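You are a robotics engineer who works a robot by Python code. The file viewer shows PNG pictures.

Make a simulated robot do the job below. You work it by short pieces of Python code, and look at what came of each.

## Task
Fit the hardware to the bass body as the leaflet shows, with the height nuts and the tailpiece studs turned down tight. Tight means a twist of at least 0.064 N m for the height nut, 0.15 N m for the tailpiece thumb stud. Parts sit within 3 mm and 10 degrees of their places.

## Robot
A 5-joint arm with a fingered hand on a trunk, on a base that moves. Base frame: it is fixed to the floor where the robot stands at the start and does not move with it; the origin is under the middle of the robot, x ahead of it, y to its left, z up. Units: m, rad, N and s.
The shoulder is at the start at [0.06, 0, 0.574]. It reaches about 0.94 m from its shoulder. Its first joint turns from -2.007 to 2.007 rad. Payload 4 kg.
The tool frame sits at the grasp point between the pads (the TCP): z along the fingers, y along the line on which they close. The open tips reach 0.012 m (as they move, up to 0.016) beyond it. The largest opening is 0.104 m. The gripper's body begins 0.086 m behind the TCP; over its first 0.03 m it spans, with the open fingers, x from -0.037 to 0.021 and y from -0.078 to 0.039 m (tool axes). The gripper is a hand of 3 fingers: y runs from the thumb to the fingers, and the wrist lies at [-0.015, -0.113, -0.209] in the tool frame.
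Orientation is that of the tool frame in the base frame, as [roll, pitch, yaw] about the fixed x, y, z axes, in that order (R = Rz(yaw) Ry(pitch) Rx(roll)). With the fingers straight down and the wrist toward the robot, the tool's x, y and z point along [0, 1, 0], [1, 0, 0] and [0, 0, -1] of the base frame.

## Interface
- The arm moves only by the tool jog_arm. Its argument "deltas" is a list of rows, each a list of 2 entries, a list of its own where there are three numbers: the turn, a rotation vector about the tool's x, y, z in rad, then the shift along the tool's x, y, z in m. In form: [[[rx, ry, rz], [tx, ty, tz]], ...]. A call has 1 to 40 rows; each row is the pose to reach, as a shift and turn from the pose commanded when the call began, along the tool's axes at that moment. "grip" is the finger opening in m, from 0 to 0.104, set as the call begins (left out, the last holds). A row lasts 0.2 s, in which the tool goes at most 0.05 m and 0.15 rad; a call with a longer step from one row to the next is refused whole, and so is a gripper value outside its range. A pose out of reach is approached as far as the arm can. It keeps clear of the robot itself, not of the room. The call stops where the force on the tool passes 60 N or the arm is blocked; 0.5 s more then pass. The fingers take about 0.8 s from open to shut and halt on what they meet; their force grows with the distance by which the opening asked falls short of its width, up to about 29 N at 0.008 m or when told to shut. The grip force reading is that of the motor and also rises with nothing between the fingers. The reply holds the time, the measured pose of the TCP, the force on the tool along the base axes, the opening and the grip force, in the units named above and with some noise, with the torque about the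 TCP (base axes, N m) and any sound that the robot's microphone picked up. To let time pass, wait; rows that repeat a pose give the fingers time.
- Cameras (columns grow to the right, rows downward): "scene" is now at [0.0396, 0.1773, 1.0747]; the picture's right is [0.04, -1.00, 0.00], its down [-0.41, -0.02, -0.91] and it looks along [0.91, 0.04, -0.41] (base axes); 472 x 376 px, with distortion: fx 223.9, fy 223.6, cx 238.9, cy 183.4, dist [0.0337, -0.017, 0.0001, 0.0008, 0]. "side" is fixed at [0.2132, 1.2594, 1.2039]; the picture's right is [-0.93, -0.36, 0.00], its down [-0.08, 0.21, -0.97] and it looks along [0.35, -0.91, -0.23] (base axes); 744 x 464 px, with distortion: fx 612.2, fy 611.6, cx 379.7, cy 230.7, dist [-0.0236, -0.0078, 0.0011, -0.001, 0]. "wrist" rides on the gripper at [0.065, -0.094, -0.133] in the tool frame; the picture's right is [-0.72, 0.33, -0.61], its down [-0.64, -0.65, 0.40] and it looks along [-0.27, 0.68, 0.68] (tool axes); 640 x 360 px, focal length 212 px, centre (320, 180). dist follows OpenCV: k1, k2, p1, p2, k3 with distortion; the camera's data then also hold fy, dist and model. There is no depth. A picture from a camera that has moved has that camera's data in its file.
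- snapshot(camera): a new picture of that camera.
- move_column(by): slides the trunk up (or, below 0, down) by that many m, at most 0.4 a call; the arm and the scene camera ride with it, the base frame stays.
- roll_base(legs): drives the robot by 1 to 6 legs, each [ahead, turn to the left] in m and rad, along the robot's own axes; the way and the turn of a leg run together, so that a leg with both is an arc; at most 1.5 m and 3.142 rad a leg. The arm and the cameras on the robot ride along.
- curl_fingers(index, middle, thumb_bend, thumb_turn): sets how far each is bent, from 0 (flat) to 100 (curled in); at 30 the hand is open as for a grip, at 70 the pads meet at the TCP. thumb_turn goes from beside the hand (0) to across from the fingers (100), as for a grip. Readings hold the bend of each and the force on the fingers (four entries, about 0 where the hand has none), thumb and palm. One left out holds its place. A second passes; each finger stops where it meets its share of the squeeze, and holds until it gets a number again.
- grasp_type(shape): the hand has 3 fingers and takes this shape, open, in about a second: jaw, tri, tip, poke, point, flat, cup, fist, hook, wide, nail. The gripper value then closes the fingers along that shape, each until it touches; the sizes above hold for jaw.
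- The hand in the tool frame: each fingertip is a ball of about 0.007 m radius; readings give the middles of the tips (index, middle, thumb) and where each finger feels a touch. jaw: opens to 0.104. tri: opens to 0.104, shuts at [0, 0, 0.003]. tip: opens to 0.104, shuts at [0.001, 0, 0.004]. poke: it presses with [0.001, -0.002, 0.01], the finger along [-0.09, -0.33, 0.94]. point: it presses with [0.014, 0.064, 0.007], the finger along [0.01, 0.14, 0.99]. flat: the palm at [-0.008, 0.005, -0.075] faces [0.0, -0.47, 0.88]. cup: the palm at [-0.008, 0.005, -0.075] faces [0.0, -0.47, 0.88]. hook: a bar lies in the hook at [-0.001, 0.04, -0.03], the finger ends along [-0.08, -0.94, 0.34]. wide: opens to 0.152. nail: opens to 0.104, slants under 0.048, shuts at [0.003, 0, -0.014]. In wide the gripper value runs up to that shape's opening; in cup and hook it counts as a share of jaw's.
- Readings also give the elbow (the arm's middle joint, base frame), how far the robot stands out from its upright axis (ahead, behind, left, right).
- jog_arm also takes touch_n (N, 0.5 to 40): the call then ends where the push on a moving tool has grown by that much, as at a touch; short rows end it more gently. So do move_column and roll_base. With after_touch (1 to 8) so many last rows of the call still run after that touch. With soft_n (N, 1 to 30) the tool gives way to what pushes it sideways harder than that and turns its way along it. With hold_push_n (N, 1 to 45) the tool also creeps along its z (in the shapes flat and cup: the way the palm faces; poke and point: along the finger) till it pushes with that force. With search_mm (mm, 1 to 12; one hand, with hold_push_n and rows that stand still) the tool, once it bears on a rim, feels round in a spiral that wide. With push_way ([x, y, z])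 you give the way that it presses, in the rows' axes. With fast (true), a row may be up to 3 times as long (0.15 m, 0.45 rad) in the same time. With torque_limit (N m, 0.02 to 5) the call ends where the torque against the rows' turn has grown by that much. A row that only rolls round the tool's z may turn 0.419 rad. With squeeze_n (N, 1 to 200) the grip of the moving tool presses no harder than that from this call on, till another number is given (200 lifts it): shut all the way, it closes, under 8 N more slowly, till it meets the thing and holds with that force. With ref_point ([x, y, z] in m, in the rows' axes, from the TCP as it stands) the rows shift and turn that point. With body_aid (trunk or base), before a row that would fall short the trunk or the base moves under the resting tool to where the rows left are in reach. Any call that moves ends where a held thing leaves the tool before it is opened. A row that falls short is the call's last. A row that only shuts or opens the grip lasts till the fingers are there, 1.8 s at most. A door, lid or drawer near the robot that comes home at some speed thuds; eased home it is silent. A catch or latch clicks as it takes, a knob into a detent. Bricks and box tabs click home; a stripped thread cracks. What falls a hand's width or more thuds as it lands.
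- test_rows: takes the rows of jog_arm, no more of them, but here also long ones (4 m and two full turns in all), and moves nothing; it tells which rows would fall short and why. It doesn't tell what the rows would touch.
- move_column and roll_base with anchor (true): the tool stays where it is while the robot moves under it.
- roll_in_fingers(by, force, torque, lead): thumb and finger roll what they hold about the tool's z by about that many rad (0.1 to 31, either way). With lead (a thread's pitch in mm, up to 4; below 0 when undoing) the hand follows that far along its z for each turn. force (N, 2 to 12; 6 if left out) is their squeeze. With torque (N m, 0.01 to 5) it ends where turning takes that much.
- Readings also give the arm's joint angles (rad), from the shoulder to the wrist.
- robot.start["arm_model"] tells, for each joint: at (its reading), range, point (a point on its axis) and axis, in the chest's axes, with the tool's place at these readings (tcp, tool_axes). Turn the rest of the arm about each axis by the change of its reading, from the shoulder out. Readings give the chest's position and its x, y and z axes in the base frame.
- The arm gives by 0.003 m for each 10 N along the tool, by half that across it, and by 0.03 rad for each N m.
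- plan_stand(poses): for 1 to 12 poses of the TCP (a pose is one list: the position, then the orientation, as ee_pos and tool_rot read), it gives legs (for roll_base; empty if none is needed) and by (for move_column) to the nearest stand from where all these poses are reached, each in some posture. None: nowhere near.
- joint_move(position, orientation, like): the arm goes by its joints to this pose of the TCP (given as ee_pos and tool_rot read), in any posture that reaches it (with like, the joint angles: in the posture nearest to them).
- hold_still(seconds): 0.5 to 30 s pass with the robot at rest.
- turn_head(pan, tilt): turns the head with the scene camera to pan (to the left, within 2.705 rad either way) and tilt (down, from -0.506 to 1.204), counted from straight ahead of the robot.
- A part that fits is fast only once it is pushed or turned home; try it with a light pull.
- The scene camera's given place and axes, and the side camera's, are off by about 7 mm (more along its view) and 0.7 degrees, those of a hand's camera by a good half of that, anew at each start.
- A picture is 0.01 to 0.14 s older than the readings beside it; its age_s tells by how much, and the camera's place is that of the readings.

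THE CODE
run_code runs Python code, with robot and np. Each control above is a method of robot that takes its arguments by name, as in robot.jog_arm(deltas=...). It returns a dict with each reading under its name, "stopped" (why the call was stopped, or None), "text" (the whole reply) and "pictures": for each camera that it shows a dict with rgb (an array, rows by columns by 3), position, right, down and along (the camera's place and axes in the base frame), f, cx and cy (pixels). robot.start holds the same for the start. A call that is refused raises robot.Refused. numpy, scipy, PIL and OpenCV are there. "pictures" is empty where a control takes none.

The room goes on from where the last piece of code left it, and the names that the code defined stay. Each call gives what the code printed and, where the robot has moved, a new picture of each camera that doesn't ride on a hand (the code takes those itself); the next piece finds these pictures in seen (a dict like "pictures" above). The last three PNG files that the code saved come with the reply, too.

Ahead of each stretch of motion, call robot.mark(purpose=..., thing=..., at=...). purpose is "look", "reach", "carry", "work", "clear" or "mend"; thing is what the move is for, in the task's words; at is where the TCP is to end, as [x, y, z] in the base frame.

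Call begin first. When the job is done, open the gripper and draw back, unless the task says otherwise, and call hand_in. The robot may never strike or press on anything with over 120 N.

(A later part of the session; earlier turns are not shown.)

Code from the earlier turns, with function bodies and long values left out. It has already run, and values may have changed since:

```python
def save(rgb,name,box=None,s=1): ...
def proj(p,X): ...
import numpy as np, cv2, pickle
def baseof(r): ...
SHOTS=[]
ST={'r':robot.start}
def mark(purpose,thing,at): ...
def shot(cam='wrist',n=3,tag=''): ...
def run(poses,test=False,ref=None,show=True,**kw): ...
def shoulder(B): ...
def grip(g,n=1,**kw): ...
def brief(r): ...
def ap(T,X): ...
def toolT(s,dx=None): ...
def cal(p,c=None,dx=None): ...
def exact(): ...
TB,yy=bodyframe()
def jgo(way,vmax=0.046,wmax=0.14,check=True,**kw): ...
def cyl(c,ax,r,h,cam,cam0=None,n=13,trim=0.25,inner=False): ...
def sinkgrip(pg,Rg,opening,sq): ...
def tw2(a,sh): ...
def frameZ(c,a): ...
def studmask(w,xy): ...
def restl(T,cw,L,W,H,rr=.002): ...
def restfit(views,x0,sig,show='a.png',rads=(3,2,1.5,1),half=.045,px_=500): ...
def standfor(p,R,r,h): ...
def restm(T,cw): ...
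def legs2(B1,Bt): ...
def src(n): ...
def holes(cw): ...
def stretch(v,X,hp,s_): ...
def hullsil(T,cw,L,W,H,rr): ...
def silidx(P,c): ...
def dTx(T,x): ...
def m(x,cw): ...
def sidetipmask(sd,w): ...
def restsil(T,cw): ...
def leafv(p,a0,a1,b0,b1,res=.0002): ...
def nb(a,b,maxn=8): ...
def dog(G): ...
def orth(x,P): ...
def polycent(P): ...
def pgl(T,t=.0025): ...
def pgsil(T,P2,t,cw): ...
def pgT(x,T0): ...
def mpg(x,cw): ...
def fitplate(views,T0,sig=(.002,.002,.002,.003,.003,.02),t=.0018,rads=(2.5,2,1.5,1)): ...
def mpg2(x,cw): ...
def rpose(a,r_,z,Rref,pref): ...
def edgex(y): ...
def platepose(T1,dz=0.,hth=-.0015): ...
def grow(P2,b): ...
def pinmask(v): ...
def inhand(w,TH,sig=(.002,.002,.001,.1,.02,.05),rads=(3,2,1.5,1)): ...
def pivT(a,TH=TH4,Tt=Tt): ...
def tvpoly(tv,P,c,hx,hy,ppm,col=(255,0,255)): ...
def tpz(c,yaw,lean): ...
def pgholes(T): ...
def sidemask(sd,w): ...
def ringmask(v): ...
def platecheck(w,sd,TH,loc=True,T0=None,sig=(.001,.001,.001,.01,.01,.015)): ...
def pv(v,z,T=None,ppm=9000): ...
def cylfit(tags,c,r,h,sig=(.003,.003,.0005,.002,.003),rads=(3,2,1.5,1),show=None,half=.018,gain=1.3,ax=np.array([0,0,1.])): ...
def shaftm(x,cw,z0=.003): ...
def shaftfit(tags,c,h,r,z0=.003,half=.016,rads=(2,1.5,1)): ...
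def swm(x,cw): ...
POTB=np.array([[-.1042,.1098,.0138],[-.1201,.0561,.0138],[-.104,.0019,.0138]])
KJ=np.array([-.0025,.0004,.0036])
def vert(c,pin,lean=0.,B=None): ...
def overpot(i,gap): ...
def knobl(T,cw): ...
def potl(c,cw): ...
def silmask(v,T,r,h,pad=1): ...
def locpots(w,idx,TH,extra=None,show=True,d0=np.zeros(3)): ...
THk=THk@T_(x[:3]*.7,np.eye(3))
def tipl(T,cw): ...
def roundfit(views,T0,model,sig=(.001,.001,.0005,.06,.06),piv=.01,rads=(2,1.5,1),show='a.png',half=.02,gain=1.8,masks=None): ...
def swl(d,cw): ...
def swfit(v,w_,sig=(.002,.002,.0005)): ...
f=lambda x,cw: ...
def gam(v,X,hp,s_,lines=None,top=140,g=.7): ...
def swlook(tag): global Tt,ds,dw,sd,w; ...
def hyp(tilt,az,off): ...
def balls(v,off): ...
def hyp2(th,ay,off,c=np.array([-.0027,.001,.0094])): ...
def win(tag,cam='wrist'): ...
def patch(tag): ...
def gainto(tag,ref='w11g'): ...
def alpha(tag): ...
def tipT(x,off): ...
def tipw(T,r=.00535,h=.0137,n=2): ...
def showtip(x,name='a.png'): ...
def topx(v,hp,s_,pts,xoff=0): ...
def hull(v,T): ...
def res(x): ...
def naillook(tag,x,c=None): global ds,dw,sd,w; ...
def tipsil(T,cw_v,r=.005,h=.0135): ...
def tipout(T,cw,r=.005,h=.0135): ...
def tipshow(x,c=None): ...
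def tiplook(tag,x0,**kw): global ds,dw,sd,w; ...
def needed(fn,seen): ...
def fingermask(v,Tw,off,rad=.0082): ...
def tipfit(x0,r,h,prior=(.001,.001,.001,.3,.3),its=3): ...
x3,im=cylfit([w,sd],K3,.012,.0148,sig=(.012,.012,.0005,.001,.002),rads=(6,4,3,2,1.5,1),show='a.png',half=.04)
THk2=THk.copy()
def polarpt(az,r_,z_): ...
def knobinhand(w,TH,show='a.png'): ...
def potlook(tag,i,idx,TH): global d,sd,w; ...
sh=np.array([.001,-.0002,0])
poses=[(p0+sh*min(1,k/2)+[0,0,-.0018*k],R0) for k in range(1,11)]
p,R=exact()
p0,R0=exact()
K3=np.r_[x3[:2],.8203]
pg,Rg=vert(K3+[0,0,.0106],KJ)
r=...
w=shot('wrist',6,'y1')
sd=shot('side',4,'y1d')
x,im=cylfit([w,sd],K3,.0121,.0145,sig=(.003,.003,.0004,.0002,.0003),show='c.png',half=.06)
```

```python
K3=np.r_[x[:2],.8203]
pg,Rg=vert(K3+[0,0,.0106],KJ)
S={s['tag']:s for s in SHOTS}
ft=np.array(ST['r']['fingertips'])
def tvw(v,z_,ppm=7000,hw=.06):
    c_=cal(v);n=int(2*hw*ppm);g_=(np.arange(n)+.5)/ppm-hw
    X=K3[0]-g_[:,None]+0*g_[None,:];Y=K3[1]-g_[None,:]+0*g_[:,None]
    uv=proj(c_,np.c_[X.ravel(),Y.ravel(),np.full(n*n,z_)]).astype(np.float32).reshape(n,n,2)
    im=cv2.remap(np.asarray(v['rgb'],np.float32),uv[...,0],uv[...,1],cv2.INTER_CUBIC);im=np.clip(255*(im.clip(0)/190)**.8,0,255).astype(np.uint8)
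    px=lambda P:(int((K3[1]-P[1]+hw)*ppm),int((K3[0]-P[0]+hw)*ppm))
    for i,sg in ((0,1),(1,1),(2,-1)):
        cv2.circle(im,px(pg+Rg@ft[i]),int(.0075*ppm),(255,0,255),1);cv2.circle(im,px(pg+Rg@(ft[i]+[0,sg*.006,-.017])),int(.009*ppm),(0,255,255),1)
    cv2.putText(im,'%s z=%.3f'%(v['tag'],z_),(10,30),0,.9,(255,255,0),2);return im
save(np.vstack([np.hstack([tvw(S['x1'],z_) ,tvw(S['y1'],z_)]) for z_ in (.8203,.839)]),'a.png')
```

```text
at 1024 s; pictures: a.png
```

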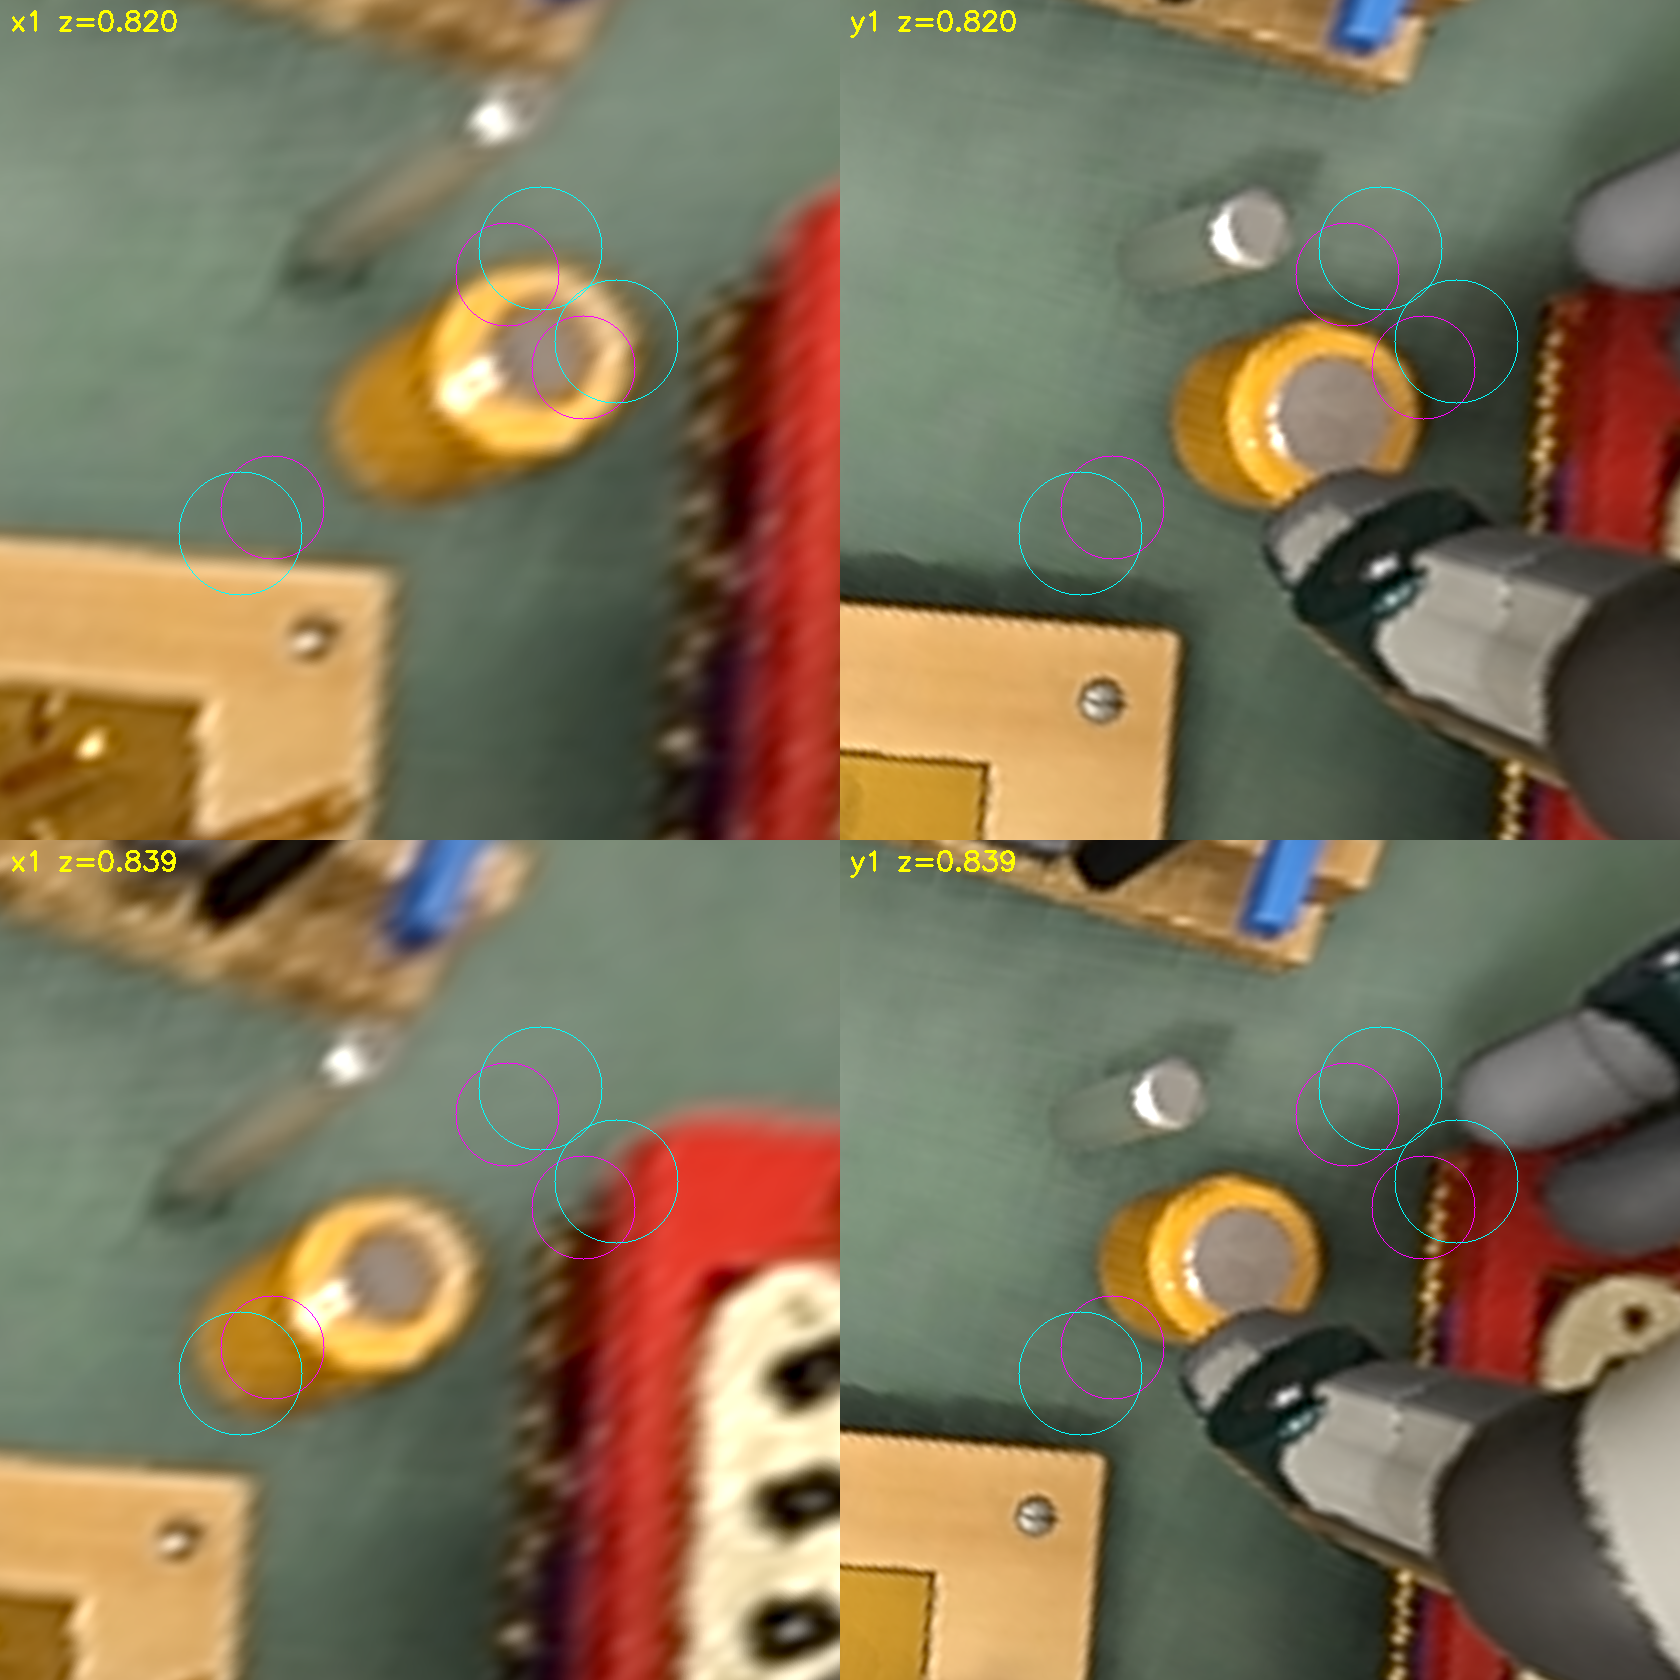

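```python
mark('reach','knob',pg)
r=sinkgrip(pg,Rg,.031,8)
p,R=exact();print((p-pg)*1e3)
w=shot('wrist',4,'y2');sd=shot('side',4,'y2d')
x,im=cylfit([w,sd],K3,.0121,.0145,sig=(.002,.002,.0004,.0002,.0003),show='a.png',half=.05)
kb3=ap(np.linalg.inv(toolT(w)),x[:3]);print('knob foot in tool',kb3*1e3)
```

```text
t 1024.8 F [-0.2, 2.7, 6.9] T [-0.22, -0.1, 0.04] gap 0.0317 gf 0.0 ff [0.0, 6.9, 0.1, 0.0, 0.1] q [ 1.782  0.887  1.103  0.492 -0.002] B [0.0359 0.3045 0.8912 0.9713]
   >> touch: [-, [-0.0143, 0.0349, 0.0011], -]
   err mm [-0.0974 -0.3224  5.3   ] rot deg [-0.6416 -0.4452 -0.0065]
t 1026.4 F [0.8, 2.5, 5.7] T [-0.03, 0.0, 0.04] gap 0.0184 gf 8.3 ff [5.0, 5.1, 0.0, 0.0, 7.3] q [ 1.782  0.888  1.101  0.497 -0.002] B [0.036  0.3044 0.8909 0.9712]
   >> mean force: [1.17, 2.33, 6.62] | touch: [[0.0035, 0.0091, 0.0049], [-0.0092, 0.0094, 0.0053], [-0.001, -0.0133, 0.0044]]
   tips [[0.0055, 0.013, 0.0043], [-0.0111, 0.0141, 0.0029], [-0.0001, -0.0173, 0.0017]] ff [5.0, 5.1, 0.0, 0.0, 7.3, 0.0]
[0.0729 0.0961 4.3036]
   n 151 med px 0.17 x [ 548.34 -217.3   820.22   11.94   14.33] +- [0.18 0.26 0.26 0.13 0.23]
knob foot in tool [-3.4488 -1.8181 18.5752]
at 1026 s; pictures: scene, side, a.png
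```

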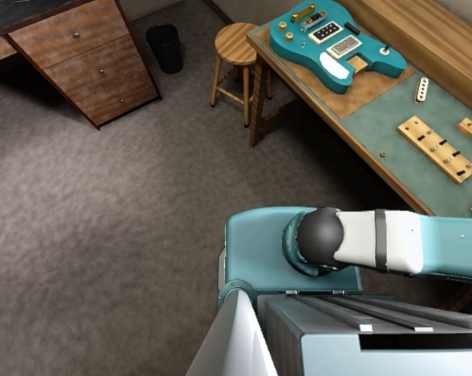

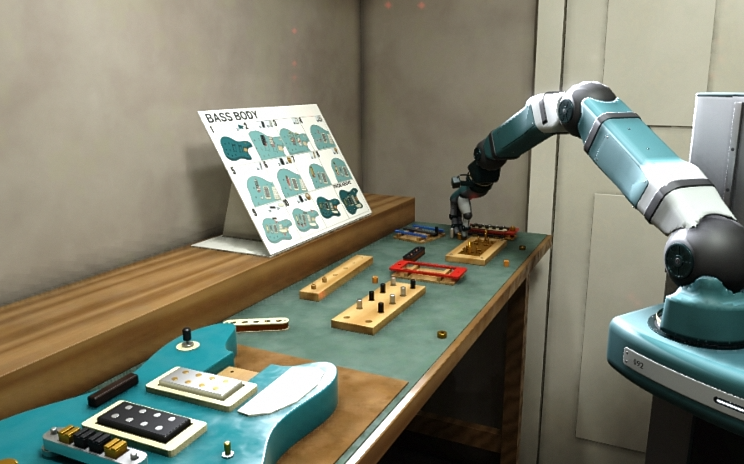

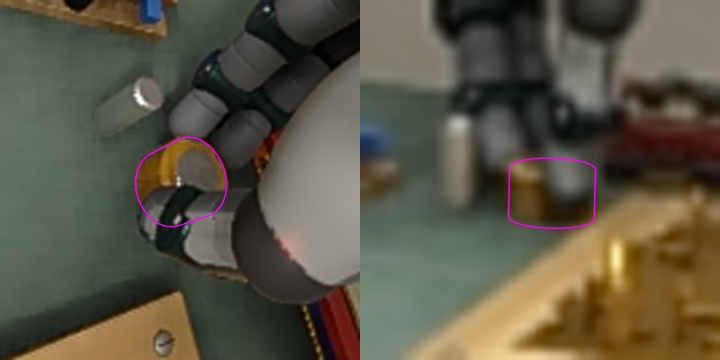

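```python
p0,R0=exact()
K3b=np.r_[x[:2],.8203];sh=K3b-K3;print(sh*1e3)
mark('mend','knob',pg+sh)
r=run([(p0+sh*.6,R0),(p0+sh,R0),(p0+sh,R0)],ref=(p0,R0),grip=.0235,show=False);brief(r)
p,R=exact();print((p-pg-sh)*1e3)
```

```text
[-1.9607  1.0587  0.    ]
t 1027.4 F [0.8, 1.9, 4.5] T [-0.16, -0.06, 0.07] gap 0.0225 gf 0.1 ff [0.1, 4.9, 0.0, 0.0, 0.4] q [ 1.784  0.881  1.115  0.489 -0.003] B [0.0361 0.3043 0.8909 0.9712]
   >> touch: [-, [-0.0151, 0.035, -0.0018], [-0.0016, -0.0141, 0.004]]
[-0.1177  0.7218  3.6961]
at 1027 s; pictures: scene, side
```

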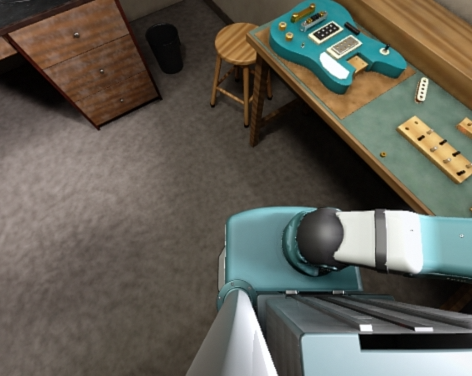

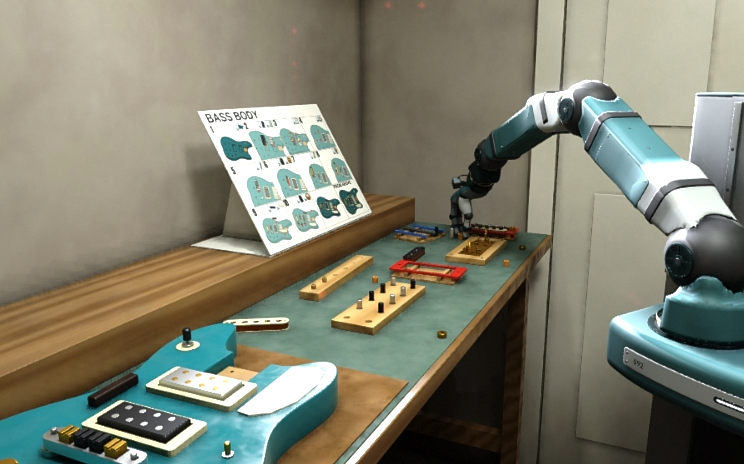

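```python
p0,R0=exact();sh=np.array([.0005,.0062,0])
mark('mend','knob',p0+sh-[0,0,.0035])
r=run([(p0+sh*k+[0,0,z_],R0) for k,z_ in ((.2,.0025),(.55,.002),(.9,.0007),(1,0),(1,0))],ref=(p0,R0),show=False);brief(r)
p,R=exact();print((p-p0)*1e3,p[2]-pg[2])
w=shot('wrist',4,'y3');sd=shot('side',4,'y3d')
x,im=cylfit([w,sd],K3b+sh*.8,.0121,.0145,sig=(.003,.003,.0004,.0002,.0003),show='a.png',half=.05)
kb3=ap(np.linalg.inv(toolT(w)),x[:3]);print('knob foot in tool',kb3*1e3)
```

```text
t 1028.7 F [0.0, 0.4, -0.3] T [-0.01, -0.02, 0.01] gap 0.0239 gf 0.1 ff [0.0, 0.0, 0.1, 0.0, 0.1] q [1.778 0.866 1.148 0.478 0.003] B [0.0362 0.3039 0.8907 0.9712]
[-0.6426  6.4267 -2.6476] 0.0010485469053524987
   n 170 med px 0.15 x [ 544.58 -210.78  820.61   12.01   14.37] +- [0.17 0.26 0.25 0.14 0.22]
knob foot in tool [-5.273  -1.0565 14.9167]
at 1029 s; pictures: scene, side, a.png
```

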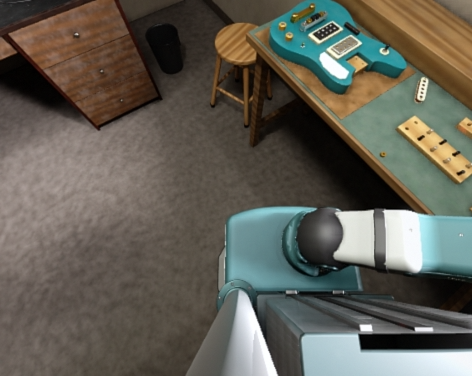

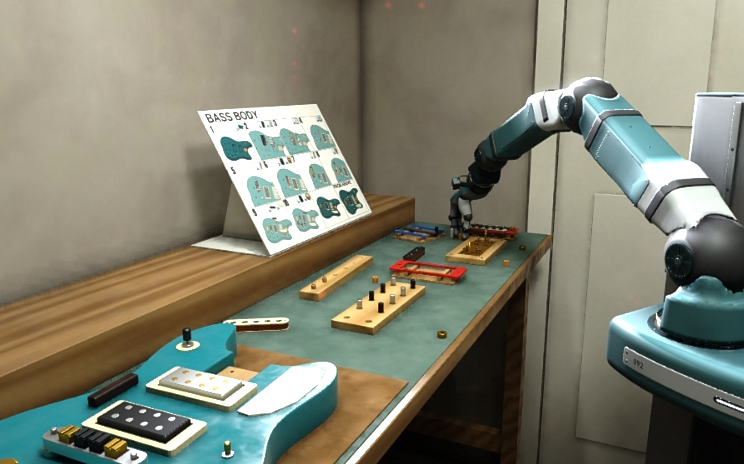

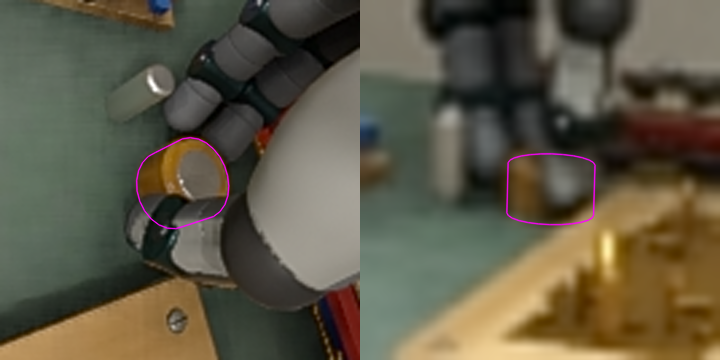

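```python
p0,R0=exact();sh=np.array([-.0026,-.0009,-.0004])
mark('reach','knob',p0+sh)
r=run([(p0+sh,R0)]*2,ref=(p0,R0),show=False);brief(r)
r=grip(0,n=3,squeeze_n=8)
p,R=exact();print((p-p0)*1e3)
w=shot('wrist',4,'y4');sd=shot('side',4,'y4d')
x,im=cylfit([w,sd],np.r_[x[:2],.8203],.0121,.0145,sig=(.003,.003,.0004,.0002,.0003),show='a.png',half=.03)
kb3=ap(np.linalg.inv(toolT(w)),x[:3]);print('knob foot in tool',kb3*1e3)
```

```text
t 1029.5 F [-0.4, 0.1, 0.4] T [0.0, -0.03, 0.04] gap 0.0241 gf 0.0 ff [0.0, 0.0, 0.1, 0.0, 0.0] q [1.782 0.86  1.155 0.473 0.002] B [0.0362 0.3039 0.8909 0.9712]
t 1031.0 F [0.5, 0.5, -0.2] T [-0.01, -0.01, -0.02] gap 0.0169 gf 5.8 ff [3.2, 3.1, 0.0, 0.0, 6.1] q [1.782 0.86  1.155 0.475 0.002] B [0.0363 0.3038 0.8909 0.9712]
   >> mean force: [0.11, 0.03, 0.23] | touch: [[0.0028, 0.0105, 0.0041], [-0.0098, 0.011, 0.0034], [-0.0013, -0.0114, 0.0032]]
   tips [[0.0058, 0.0148, 0.0039], [-0.0118, 0.0166, 0.0042], [0.0005, -0.0178, 0.003]] ff [3.2, 3.1, 0.0, 0.0, 6.1, 0.1]
[-2.83   -1.0185  1.3827]
   n 153 med px 0.13 x [ 543.19 -212.47  820.21   11.99   14.42] +- [0.2  0.27 0.26 0.13 0.23]
knob foot in tool [-4.5461  0.3544 16.7155]
at 1031 s; pictures: scene, side, a.png
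```

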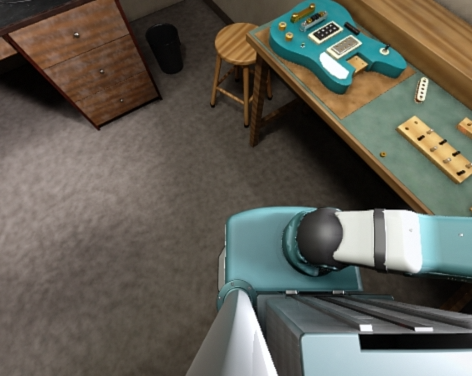

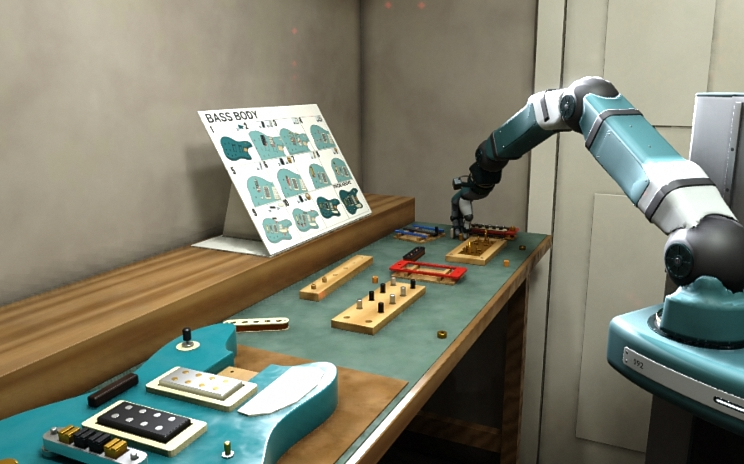

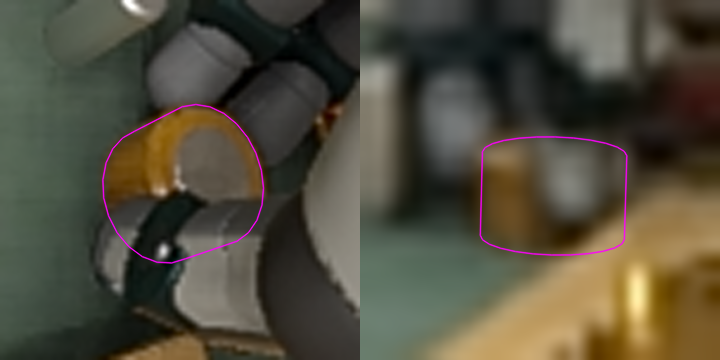

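```python
KB=kb3.copy();THk3=THk.copy();THk3[:3,3]=KB
kb_a=knobinhand(w,THk3,None);print(kb_a*1e3)
p0,R0=exact();F0=p0+R0@KB
mark('carry','knob',overpot(2,-.011)[0])
r=run([(p0+np.array([0,.002,.04])*k,R0) for k in (.15,.45,.8,1)],ref=(p0,R0),show=False);brief(r)
w=shot('wrist',6,'y5');sd=shot('side',6,'y5d')
p,R=exact()
x,im=cylfit([w,sd],p+R@KB,.012,.0145,sig=(.002,.002,.002,.0002,.0002),show='a.png',half=.05)
print('knob foot in tool',ap(np.linalg.inv(toolT(w)),x[:3])*1e3, knobinhand(w,THk3,'b.png')*1e3)
```

```text
n 47 med px 0.14 x [-0.16 -0.13  0.09] +- [0.16 0.27 0.29]
[-4.7059  0.2249 16.8053]
t 1032.2 F [0.8, 0.1, 0.7] T [0.03, -0.03, 0.0] gap 0.0164 gf 5.9 ff [3.2, 3.1, 0.1, 0.0, 6.1] q [1.778 0.815 1.124 0.552 0.003] B [0.0362 0.3039 0.8909 0.9712]
   >> touch: [[0.0027, 0.0099, 0.0047], [-0.01, 0.0104, 0.0041], [-0.0007, -0.0123, 0.0027]]
   n 163 med px 0.29 x [ 545.17 -210.07  858.45   11.96   14.46] +- [0.18 0.33 0.33 0.12 0.18]
   n 50 med px 0.25 x [0.21 0.18 0.16] +- [0.16 0.27 0.29]
knob foot in tool [-4.3166  0.7197 16.9105] [-4.3393  0.5353 16.8724]
at 1032 s; pictures: scene, side, a.png, b.png
```

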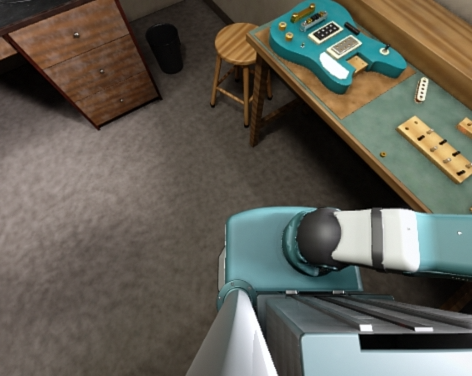

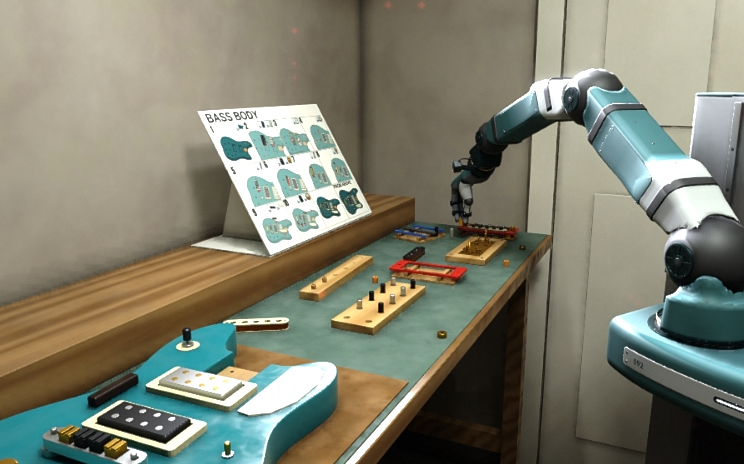

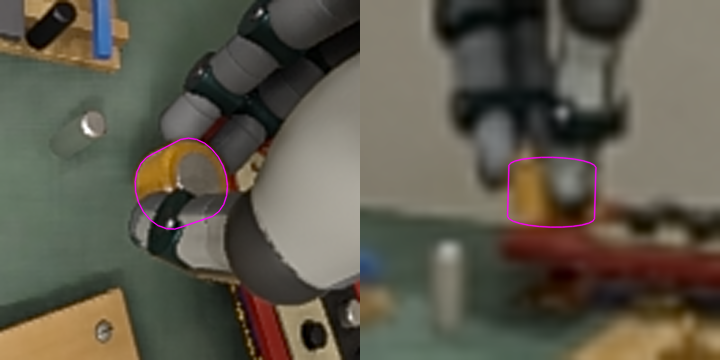

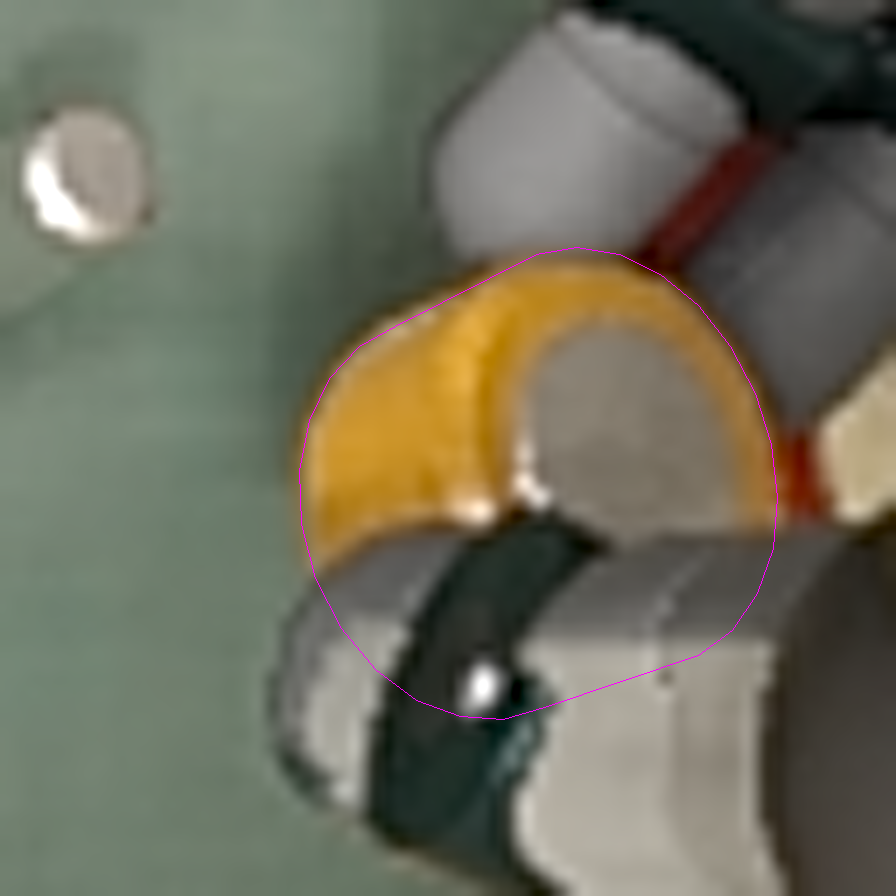

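```python
KB=np.array([-.0044,.0005,.0169]);THk3[:3,3]=KB
s2=shoulder(baseof(ST['r']))
way=[vert(polarpt(-38,.655,.887),KB),vert(polarpt(0,.585,.902),KB),vert(polarpt(38,.645,.905),KB),overpot(2,.016)]
mark('carry','knob',overpot(2,-.011)[0])
r=jgo(way)
w=shot('wrist',6,'y6');sd=shot('side',6,'y6d')
p,R=exact()
d=locpots(w,[2],THk3,show=True);print(d*1e3)
x,im=cylfit([w,sd],p+R@KB,.012,.0145,sig=(.002,.002,.002,.0002,.0002),show='b.png',half=.04)
print('knob foot in tool',ap(np.linalg.inv(toolT(w)),x[:3])*1e3, knobinhand(w,THk3,'c.png')*1e3)
print('foot - pot top',(x[:3]-ap(TB,POTB[2])-d)*1e3)
```

```text
path clear 0.053 min z 0.875
t 1038.0 F [1.0, 0.0, 0.3] T [0.01, 0.02, 0.02] gap 0.0159 gf 6.0 ff [3.0, 3.3, 0.1, 0.1, 5.6] q [0.094 0.564 1.459 0.482 0.003] B [0.0362 0.3041 0.8909 0.9712]
   >> touch: [[0.0028, 0.0097, 0.0037], [-0.0101, 0.0111, 0.0035], [-0.0015, -0.0126, 0.0026]]
   at [0.5245 0.8334 0.9075] err mm [ 0.9641 -0.7557 -3.4748] deg [-0.2977  0.4543 -0.2642]
   n 22 med px 0.05 x [-0.37 -0.09 -0.04] +- [0.48 0.15 0.68]
[-0.3681 -0.0946 -0.0359]
   n 150 med px 0.15 x [527.73 830.97 891.05  11.86  14.2 ] +- [0.13 0.14 0.15 0.1  0.16]
   n 50 med px 0.16 x [0.02 0.15 0.11] +- [0.15 0.26 0.29]
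knob foot in tool [-4.0145  0.6565 16.445 ] [-4.3848  0.6539 17.0139]
foot - pot top [ 1.0331 -0.3891 13.002 ]
at 1038 s; pictures: scene, side, a.png, b.png, c.png
```

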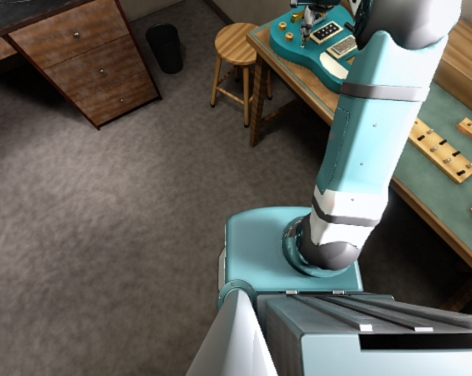

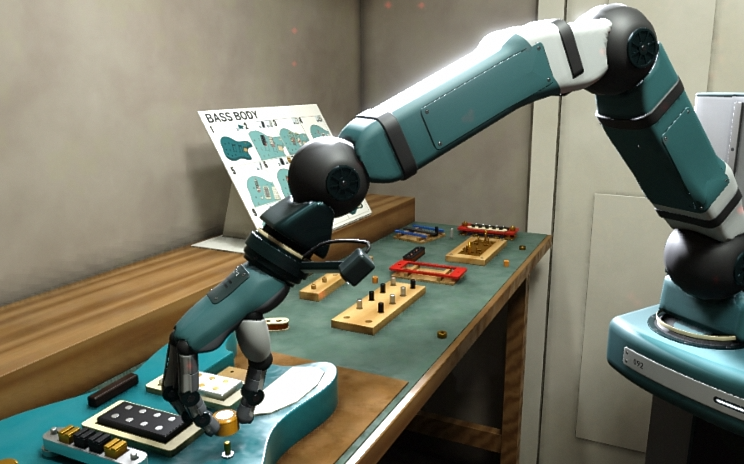

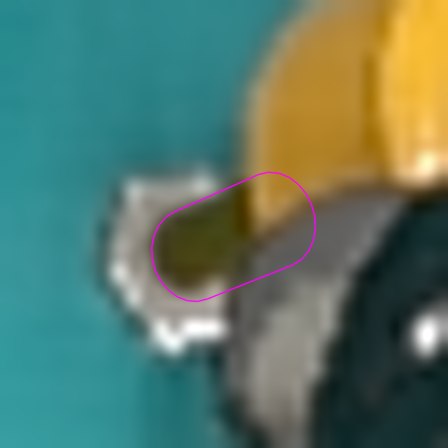

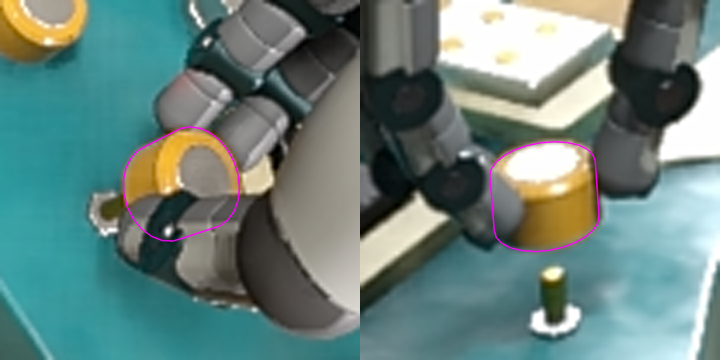

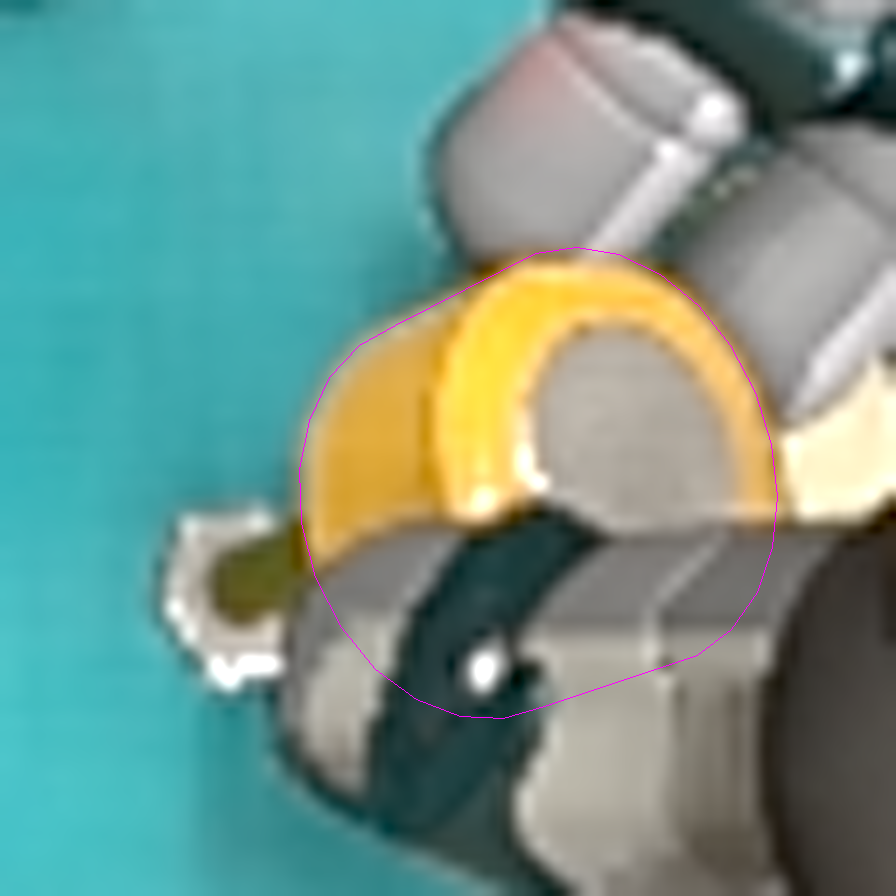

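```python
KB=np.array([-.0042,.0006,.0167]);THk3[:3,3]=KB
p0,R0=exact();sh=np.array([-.0008,.0004,-.010])
r=run([(p0+sh*[min(1,1.6*k),min(1,1.6*k),k],R0) for k in (.35,.75,1)],ref=(p0,R0),show=False);brief(r)
def potlook2(tag,TH):
    global w,sd,d
    w=shot('wrist',6,tag);sd=shot('side',6,tag+'d');Tw=toolT(w)
    x,_=cylfit([w,sd],ap(Tw,TH[:3,3]),.012,.0144,sig=(.0015,.0015,.0015,.0002,.0002))
    P2=ap(TB,POTB[2])
    ln=lambda cw:potl(P2,cw)+cyl(x[:3]+[0,0,.0144],np.array([0,0,1.]),.012,.0144,cw)
    A=gam(w,ap(Tw,[0,0,.014]),36,12,ln,top=200)
    v=dict(sd);v['rgb']=np.pad(np.asarray(sd['rgb']),((0,120),(0,0),(0,0)))
    Bq=gam(v,ap(Tw,[0,0,.018]),27,16,ln,top=180)
    save(np.hstack([A,Bq]),'a.png');print('in tool',ap(np.linalg.inv(Tw),x[:3])*1e3,'foot - pot top',(x[:3]-P2)*1e3);return x[:3]-P2
off=potlook2('y7',THk3)
```

```text
t 1039.0 F [0.4, -0.7, -0.6] T [0.02, 0.01, 0.0] gap 0.0159 gf 5.7 ff [2.9, 3.3, 0.0, 0.0, 5.6] q [0.093 0.574 1.471 0.457 0.005] B [0.0362 0.304  0.8909 0.9712]
   >> touch: [[0.0026, 0.0097, 0.0034], [-0.0103, 0.0114, 0.004], [-0.0008, -0.0126, 0.0027]]
   n 152 med px 0.21 x [527.75 832.4  880.75  11.81  14.06] +- [0.14 0.12 0.17 0.09 0.16]
in tool [-4.1721  1.1416 16.7911] foot - pot top [0.6833 0.9471 2.6655]
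at 1039 s; pictures: scene, side, a.png
```

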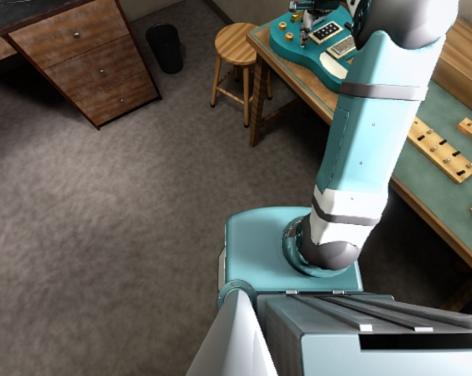

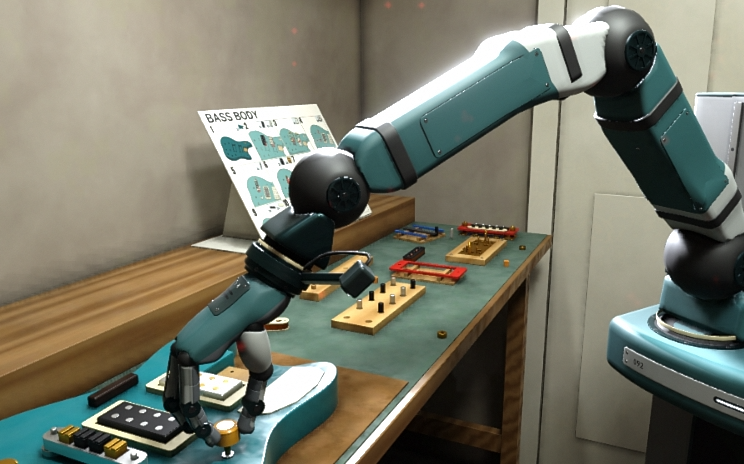

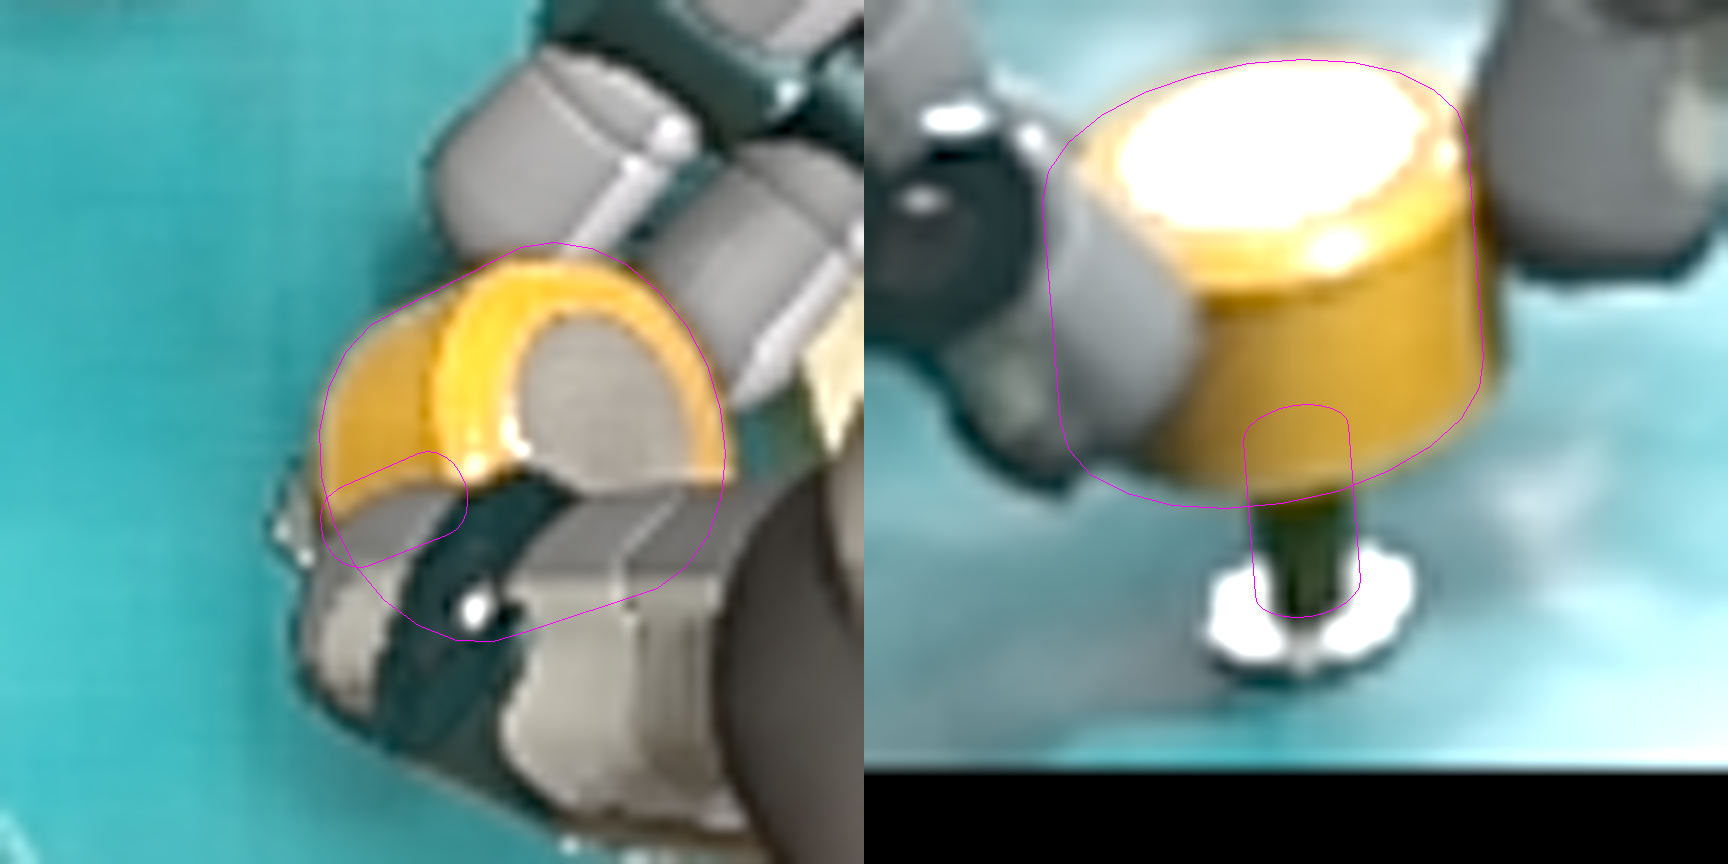

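```python
p0,R0=exact();sh=np.array([-.0005,-.0005,0])
poses=[(p0+sh+[0,0,z_],R0) for z_ in (-.0005,-.0015,-.0027,-.004,-.0052,-.0064,-.0076,-.0088,-.010)]
r=run(poses,ref=(p0,R0),touch_n=4.5,show=False)
print(r['text']);p,R=exact();print((p-p0)*1e3)
off=potlook2('y8',THk3)
```

```text
t: 1041.2
ee_pos: [0.522, 0.8353, 0.889]
tool_rot: [-3.134, -0.005, 2.367]
contact_force: [1.0, 2.0, 0.5]
torque: [0.0, -0.07, 0.02]
finger_gap: 0.0159
grip_force: 5.8
shape: jaw
bend: [65.0, 63.0, 64.0, 100.0]
finger forces: [3.4, 4.4, 0.0, 0.0, 5.3, 0.0]
fingertips: [[0.0058, 0.0148, 0.0039], [-0.0115, 0.016, 0.0038], [0.0005, -0.0178, 0.003]]
touch: [[0.0033, 0.0105, 0.0042], [-0.0106, 0.0128, 0.0042], [-0.0015, -0.0111, 0.0027]]
joint angles: [0.091, 0.583, 0.0, 1.485, 0.0, 0.435, 0.005]
elbow: [0.2267, 0.5085, 1.2354]
joints allow a turn about the tool's z of: [0.0, 0.0]
trunk travel left (down, up): [-0.485, 0.505]
robot x, y, heading: [0.0391, 0.3057, 0.893]
stands out: [0.773, 0.286, 0.326, 0.326]
chest position: [0.0362, 0.3041, 0.9711]
chest axes: [[0.6287, 0.7777, -0.0001], [-0.7777, 0.6287, -0.0001], [0.0, 0.0002, 1.0]]
head pan, tilt: [0.002, 1.203]
[-1.7939  0.002  -9.2103]
   n 147 med px 0.24 x [526.39 832.82 871.7   11.72  14.09] +- [0.14 0.13 0.18 0.1  0.16]
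in tool [-4.2177  1.7455 16.6235] foot - pot top [-0.6736  1.3678 -6.3884]
at 1041 s; pictures: scene, side, a.png
```

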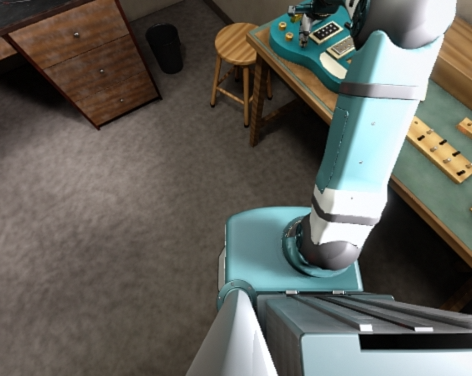

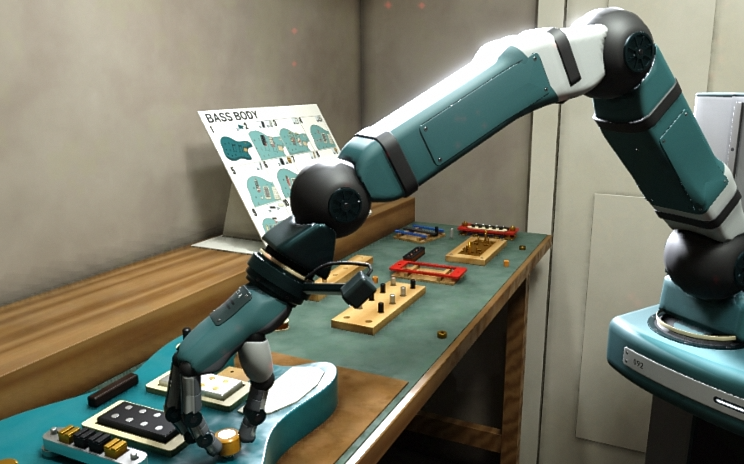

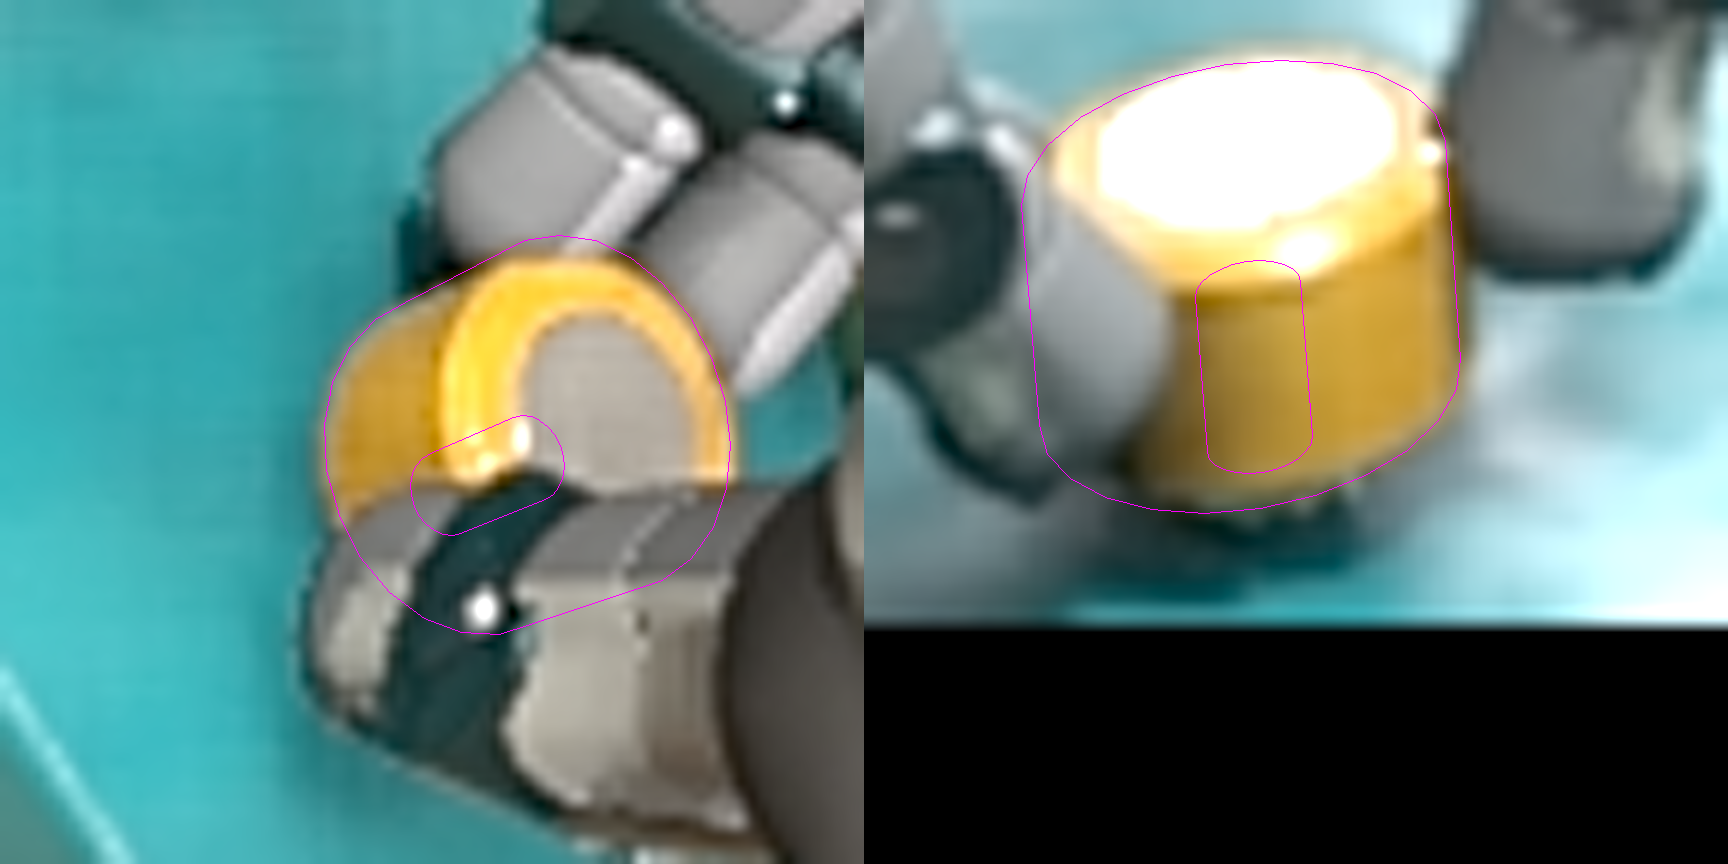

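```python
p0,R0=exact();sh=np.array([.0006,.0005,0])
mark('work','knob',p0+[0,0,-.006])
poses=[(p0+sh*min(1,k/2)+[0,0,-.0017*k],R0) for k in range(1,11)]
r=run(poses,ref=(p0,R0),touch_n=16,grip=0,squeeze_n=22,show=False)
print(r['text']);p,R=exact();print((p-p0)*1e3)
off=potlook2('y9',THk3)
```

```text
t: 1043.8
ee_pos: [0.5232, 0.835, 0.8808]
tool_rot: [-3.139, -0.001, 2.371]
contact_force: [-2.0, 3.4, 5.2]
torque: [0.01, -0.01, 0.06]
finger_gap: 0.0137
grip_force: 22.0
shape: jaw
bend: [68.0, 64.0, 64.0, 100.0]
finger forces: [10.3, 10.4, 0.0, 0.0, 21.0, 0.0]
fingertips: [[0.0068, 0.0111, 0.0028], [-0.0124, 0.0146, 0.0036], [0.0002, -0.0155, 0.0024]]
touch: [[0.0039, 0.0081, 0.0028], [-0.0115, 0.0106, 0.0042], [0.0005, -0.0105, 0.0028]]
joint angles: [0.091, 0.592, 0.0, 1.492, 0.0, 0.415, 0.002]
elbow: [0.2264, 0.5103, 1.2322]
joints allow a turn about the tool's z of: [0.0, 0.0]
trunk travel left (down, up): [-0.485, 0.505]
robot x, y, heading: [0.0391, 0.3058, 0.893]
stands out: [0.773, 0.286, 0.326, 0.326]
chest position: [0.0357, 0.304, 0.9711]
chest axes: [[0.6287, 0.7776, 0.0003], [-0.7776, 0.6287, -0.0004], [-0.0005, 0.0, 1.0]]
head pan, tilt: [0.002, 1.203]
heard: snap
stopped in row 10: the force on the tool changed by as much as was asked; the commanded pose now lies on the row's line, as far along as the tool got
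[ 0.5441  0.2262 -7.0454]
   n 104 med px 0.20 x [526.73 831.88 866.05  11.92  14.27] +- [0.17 0.16 0.23 0.11 0.17]
in tool [-4.8328  0.6631 15.2428] foot - pot top [ -0.339    0.4267 -12.0298]
at 1044 s; pictures: scene, side, a.png
```

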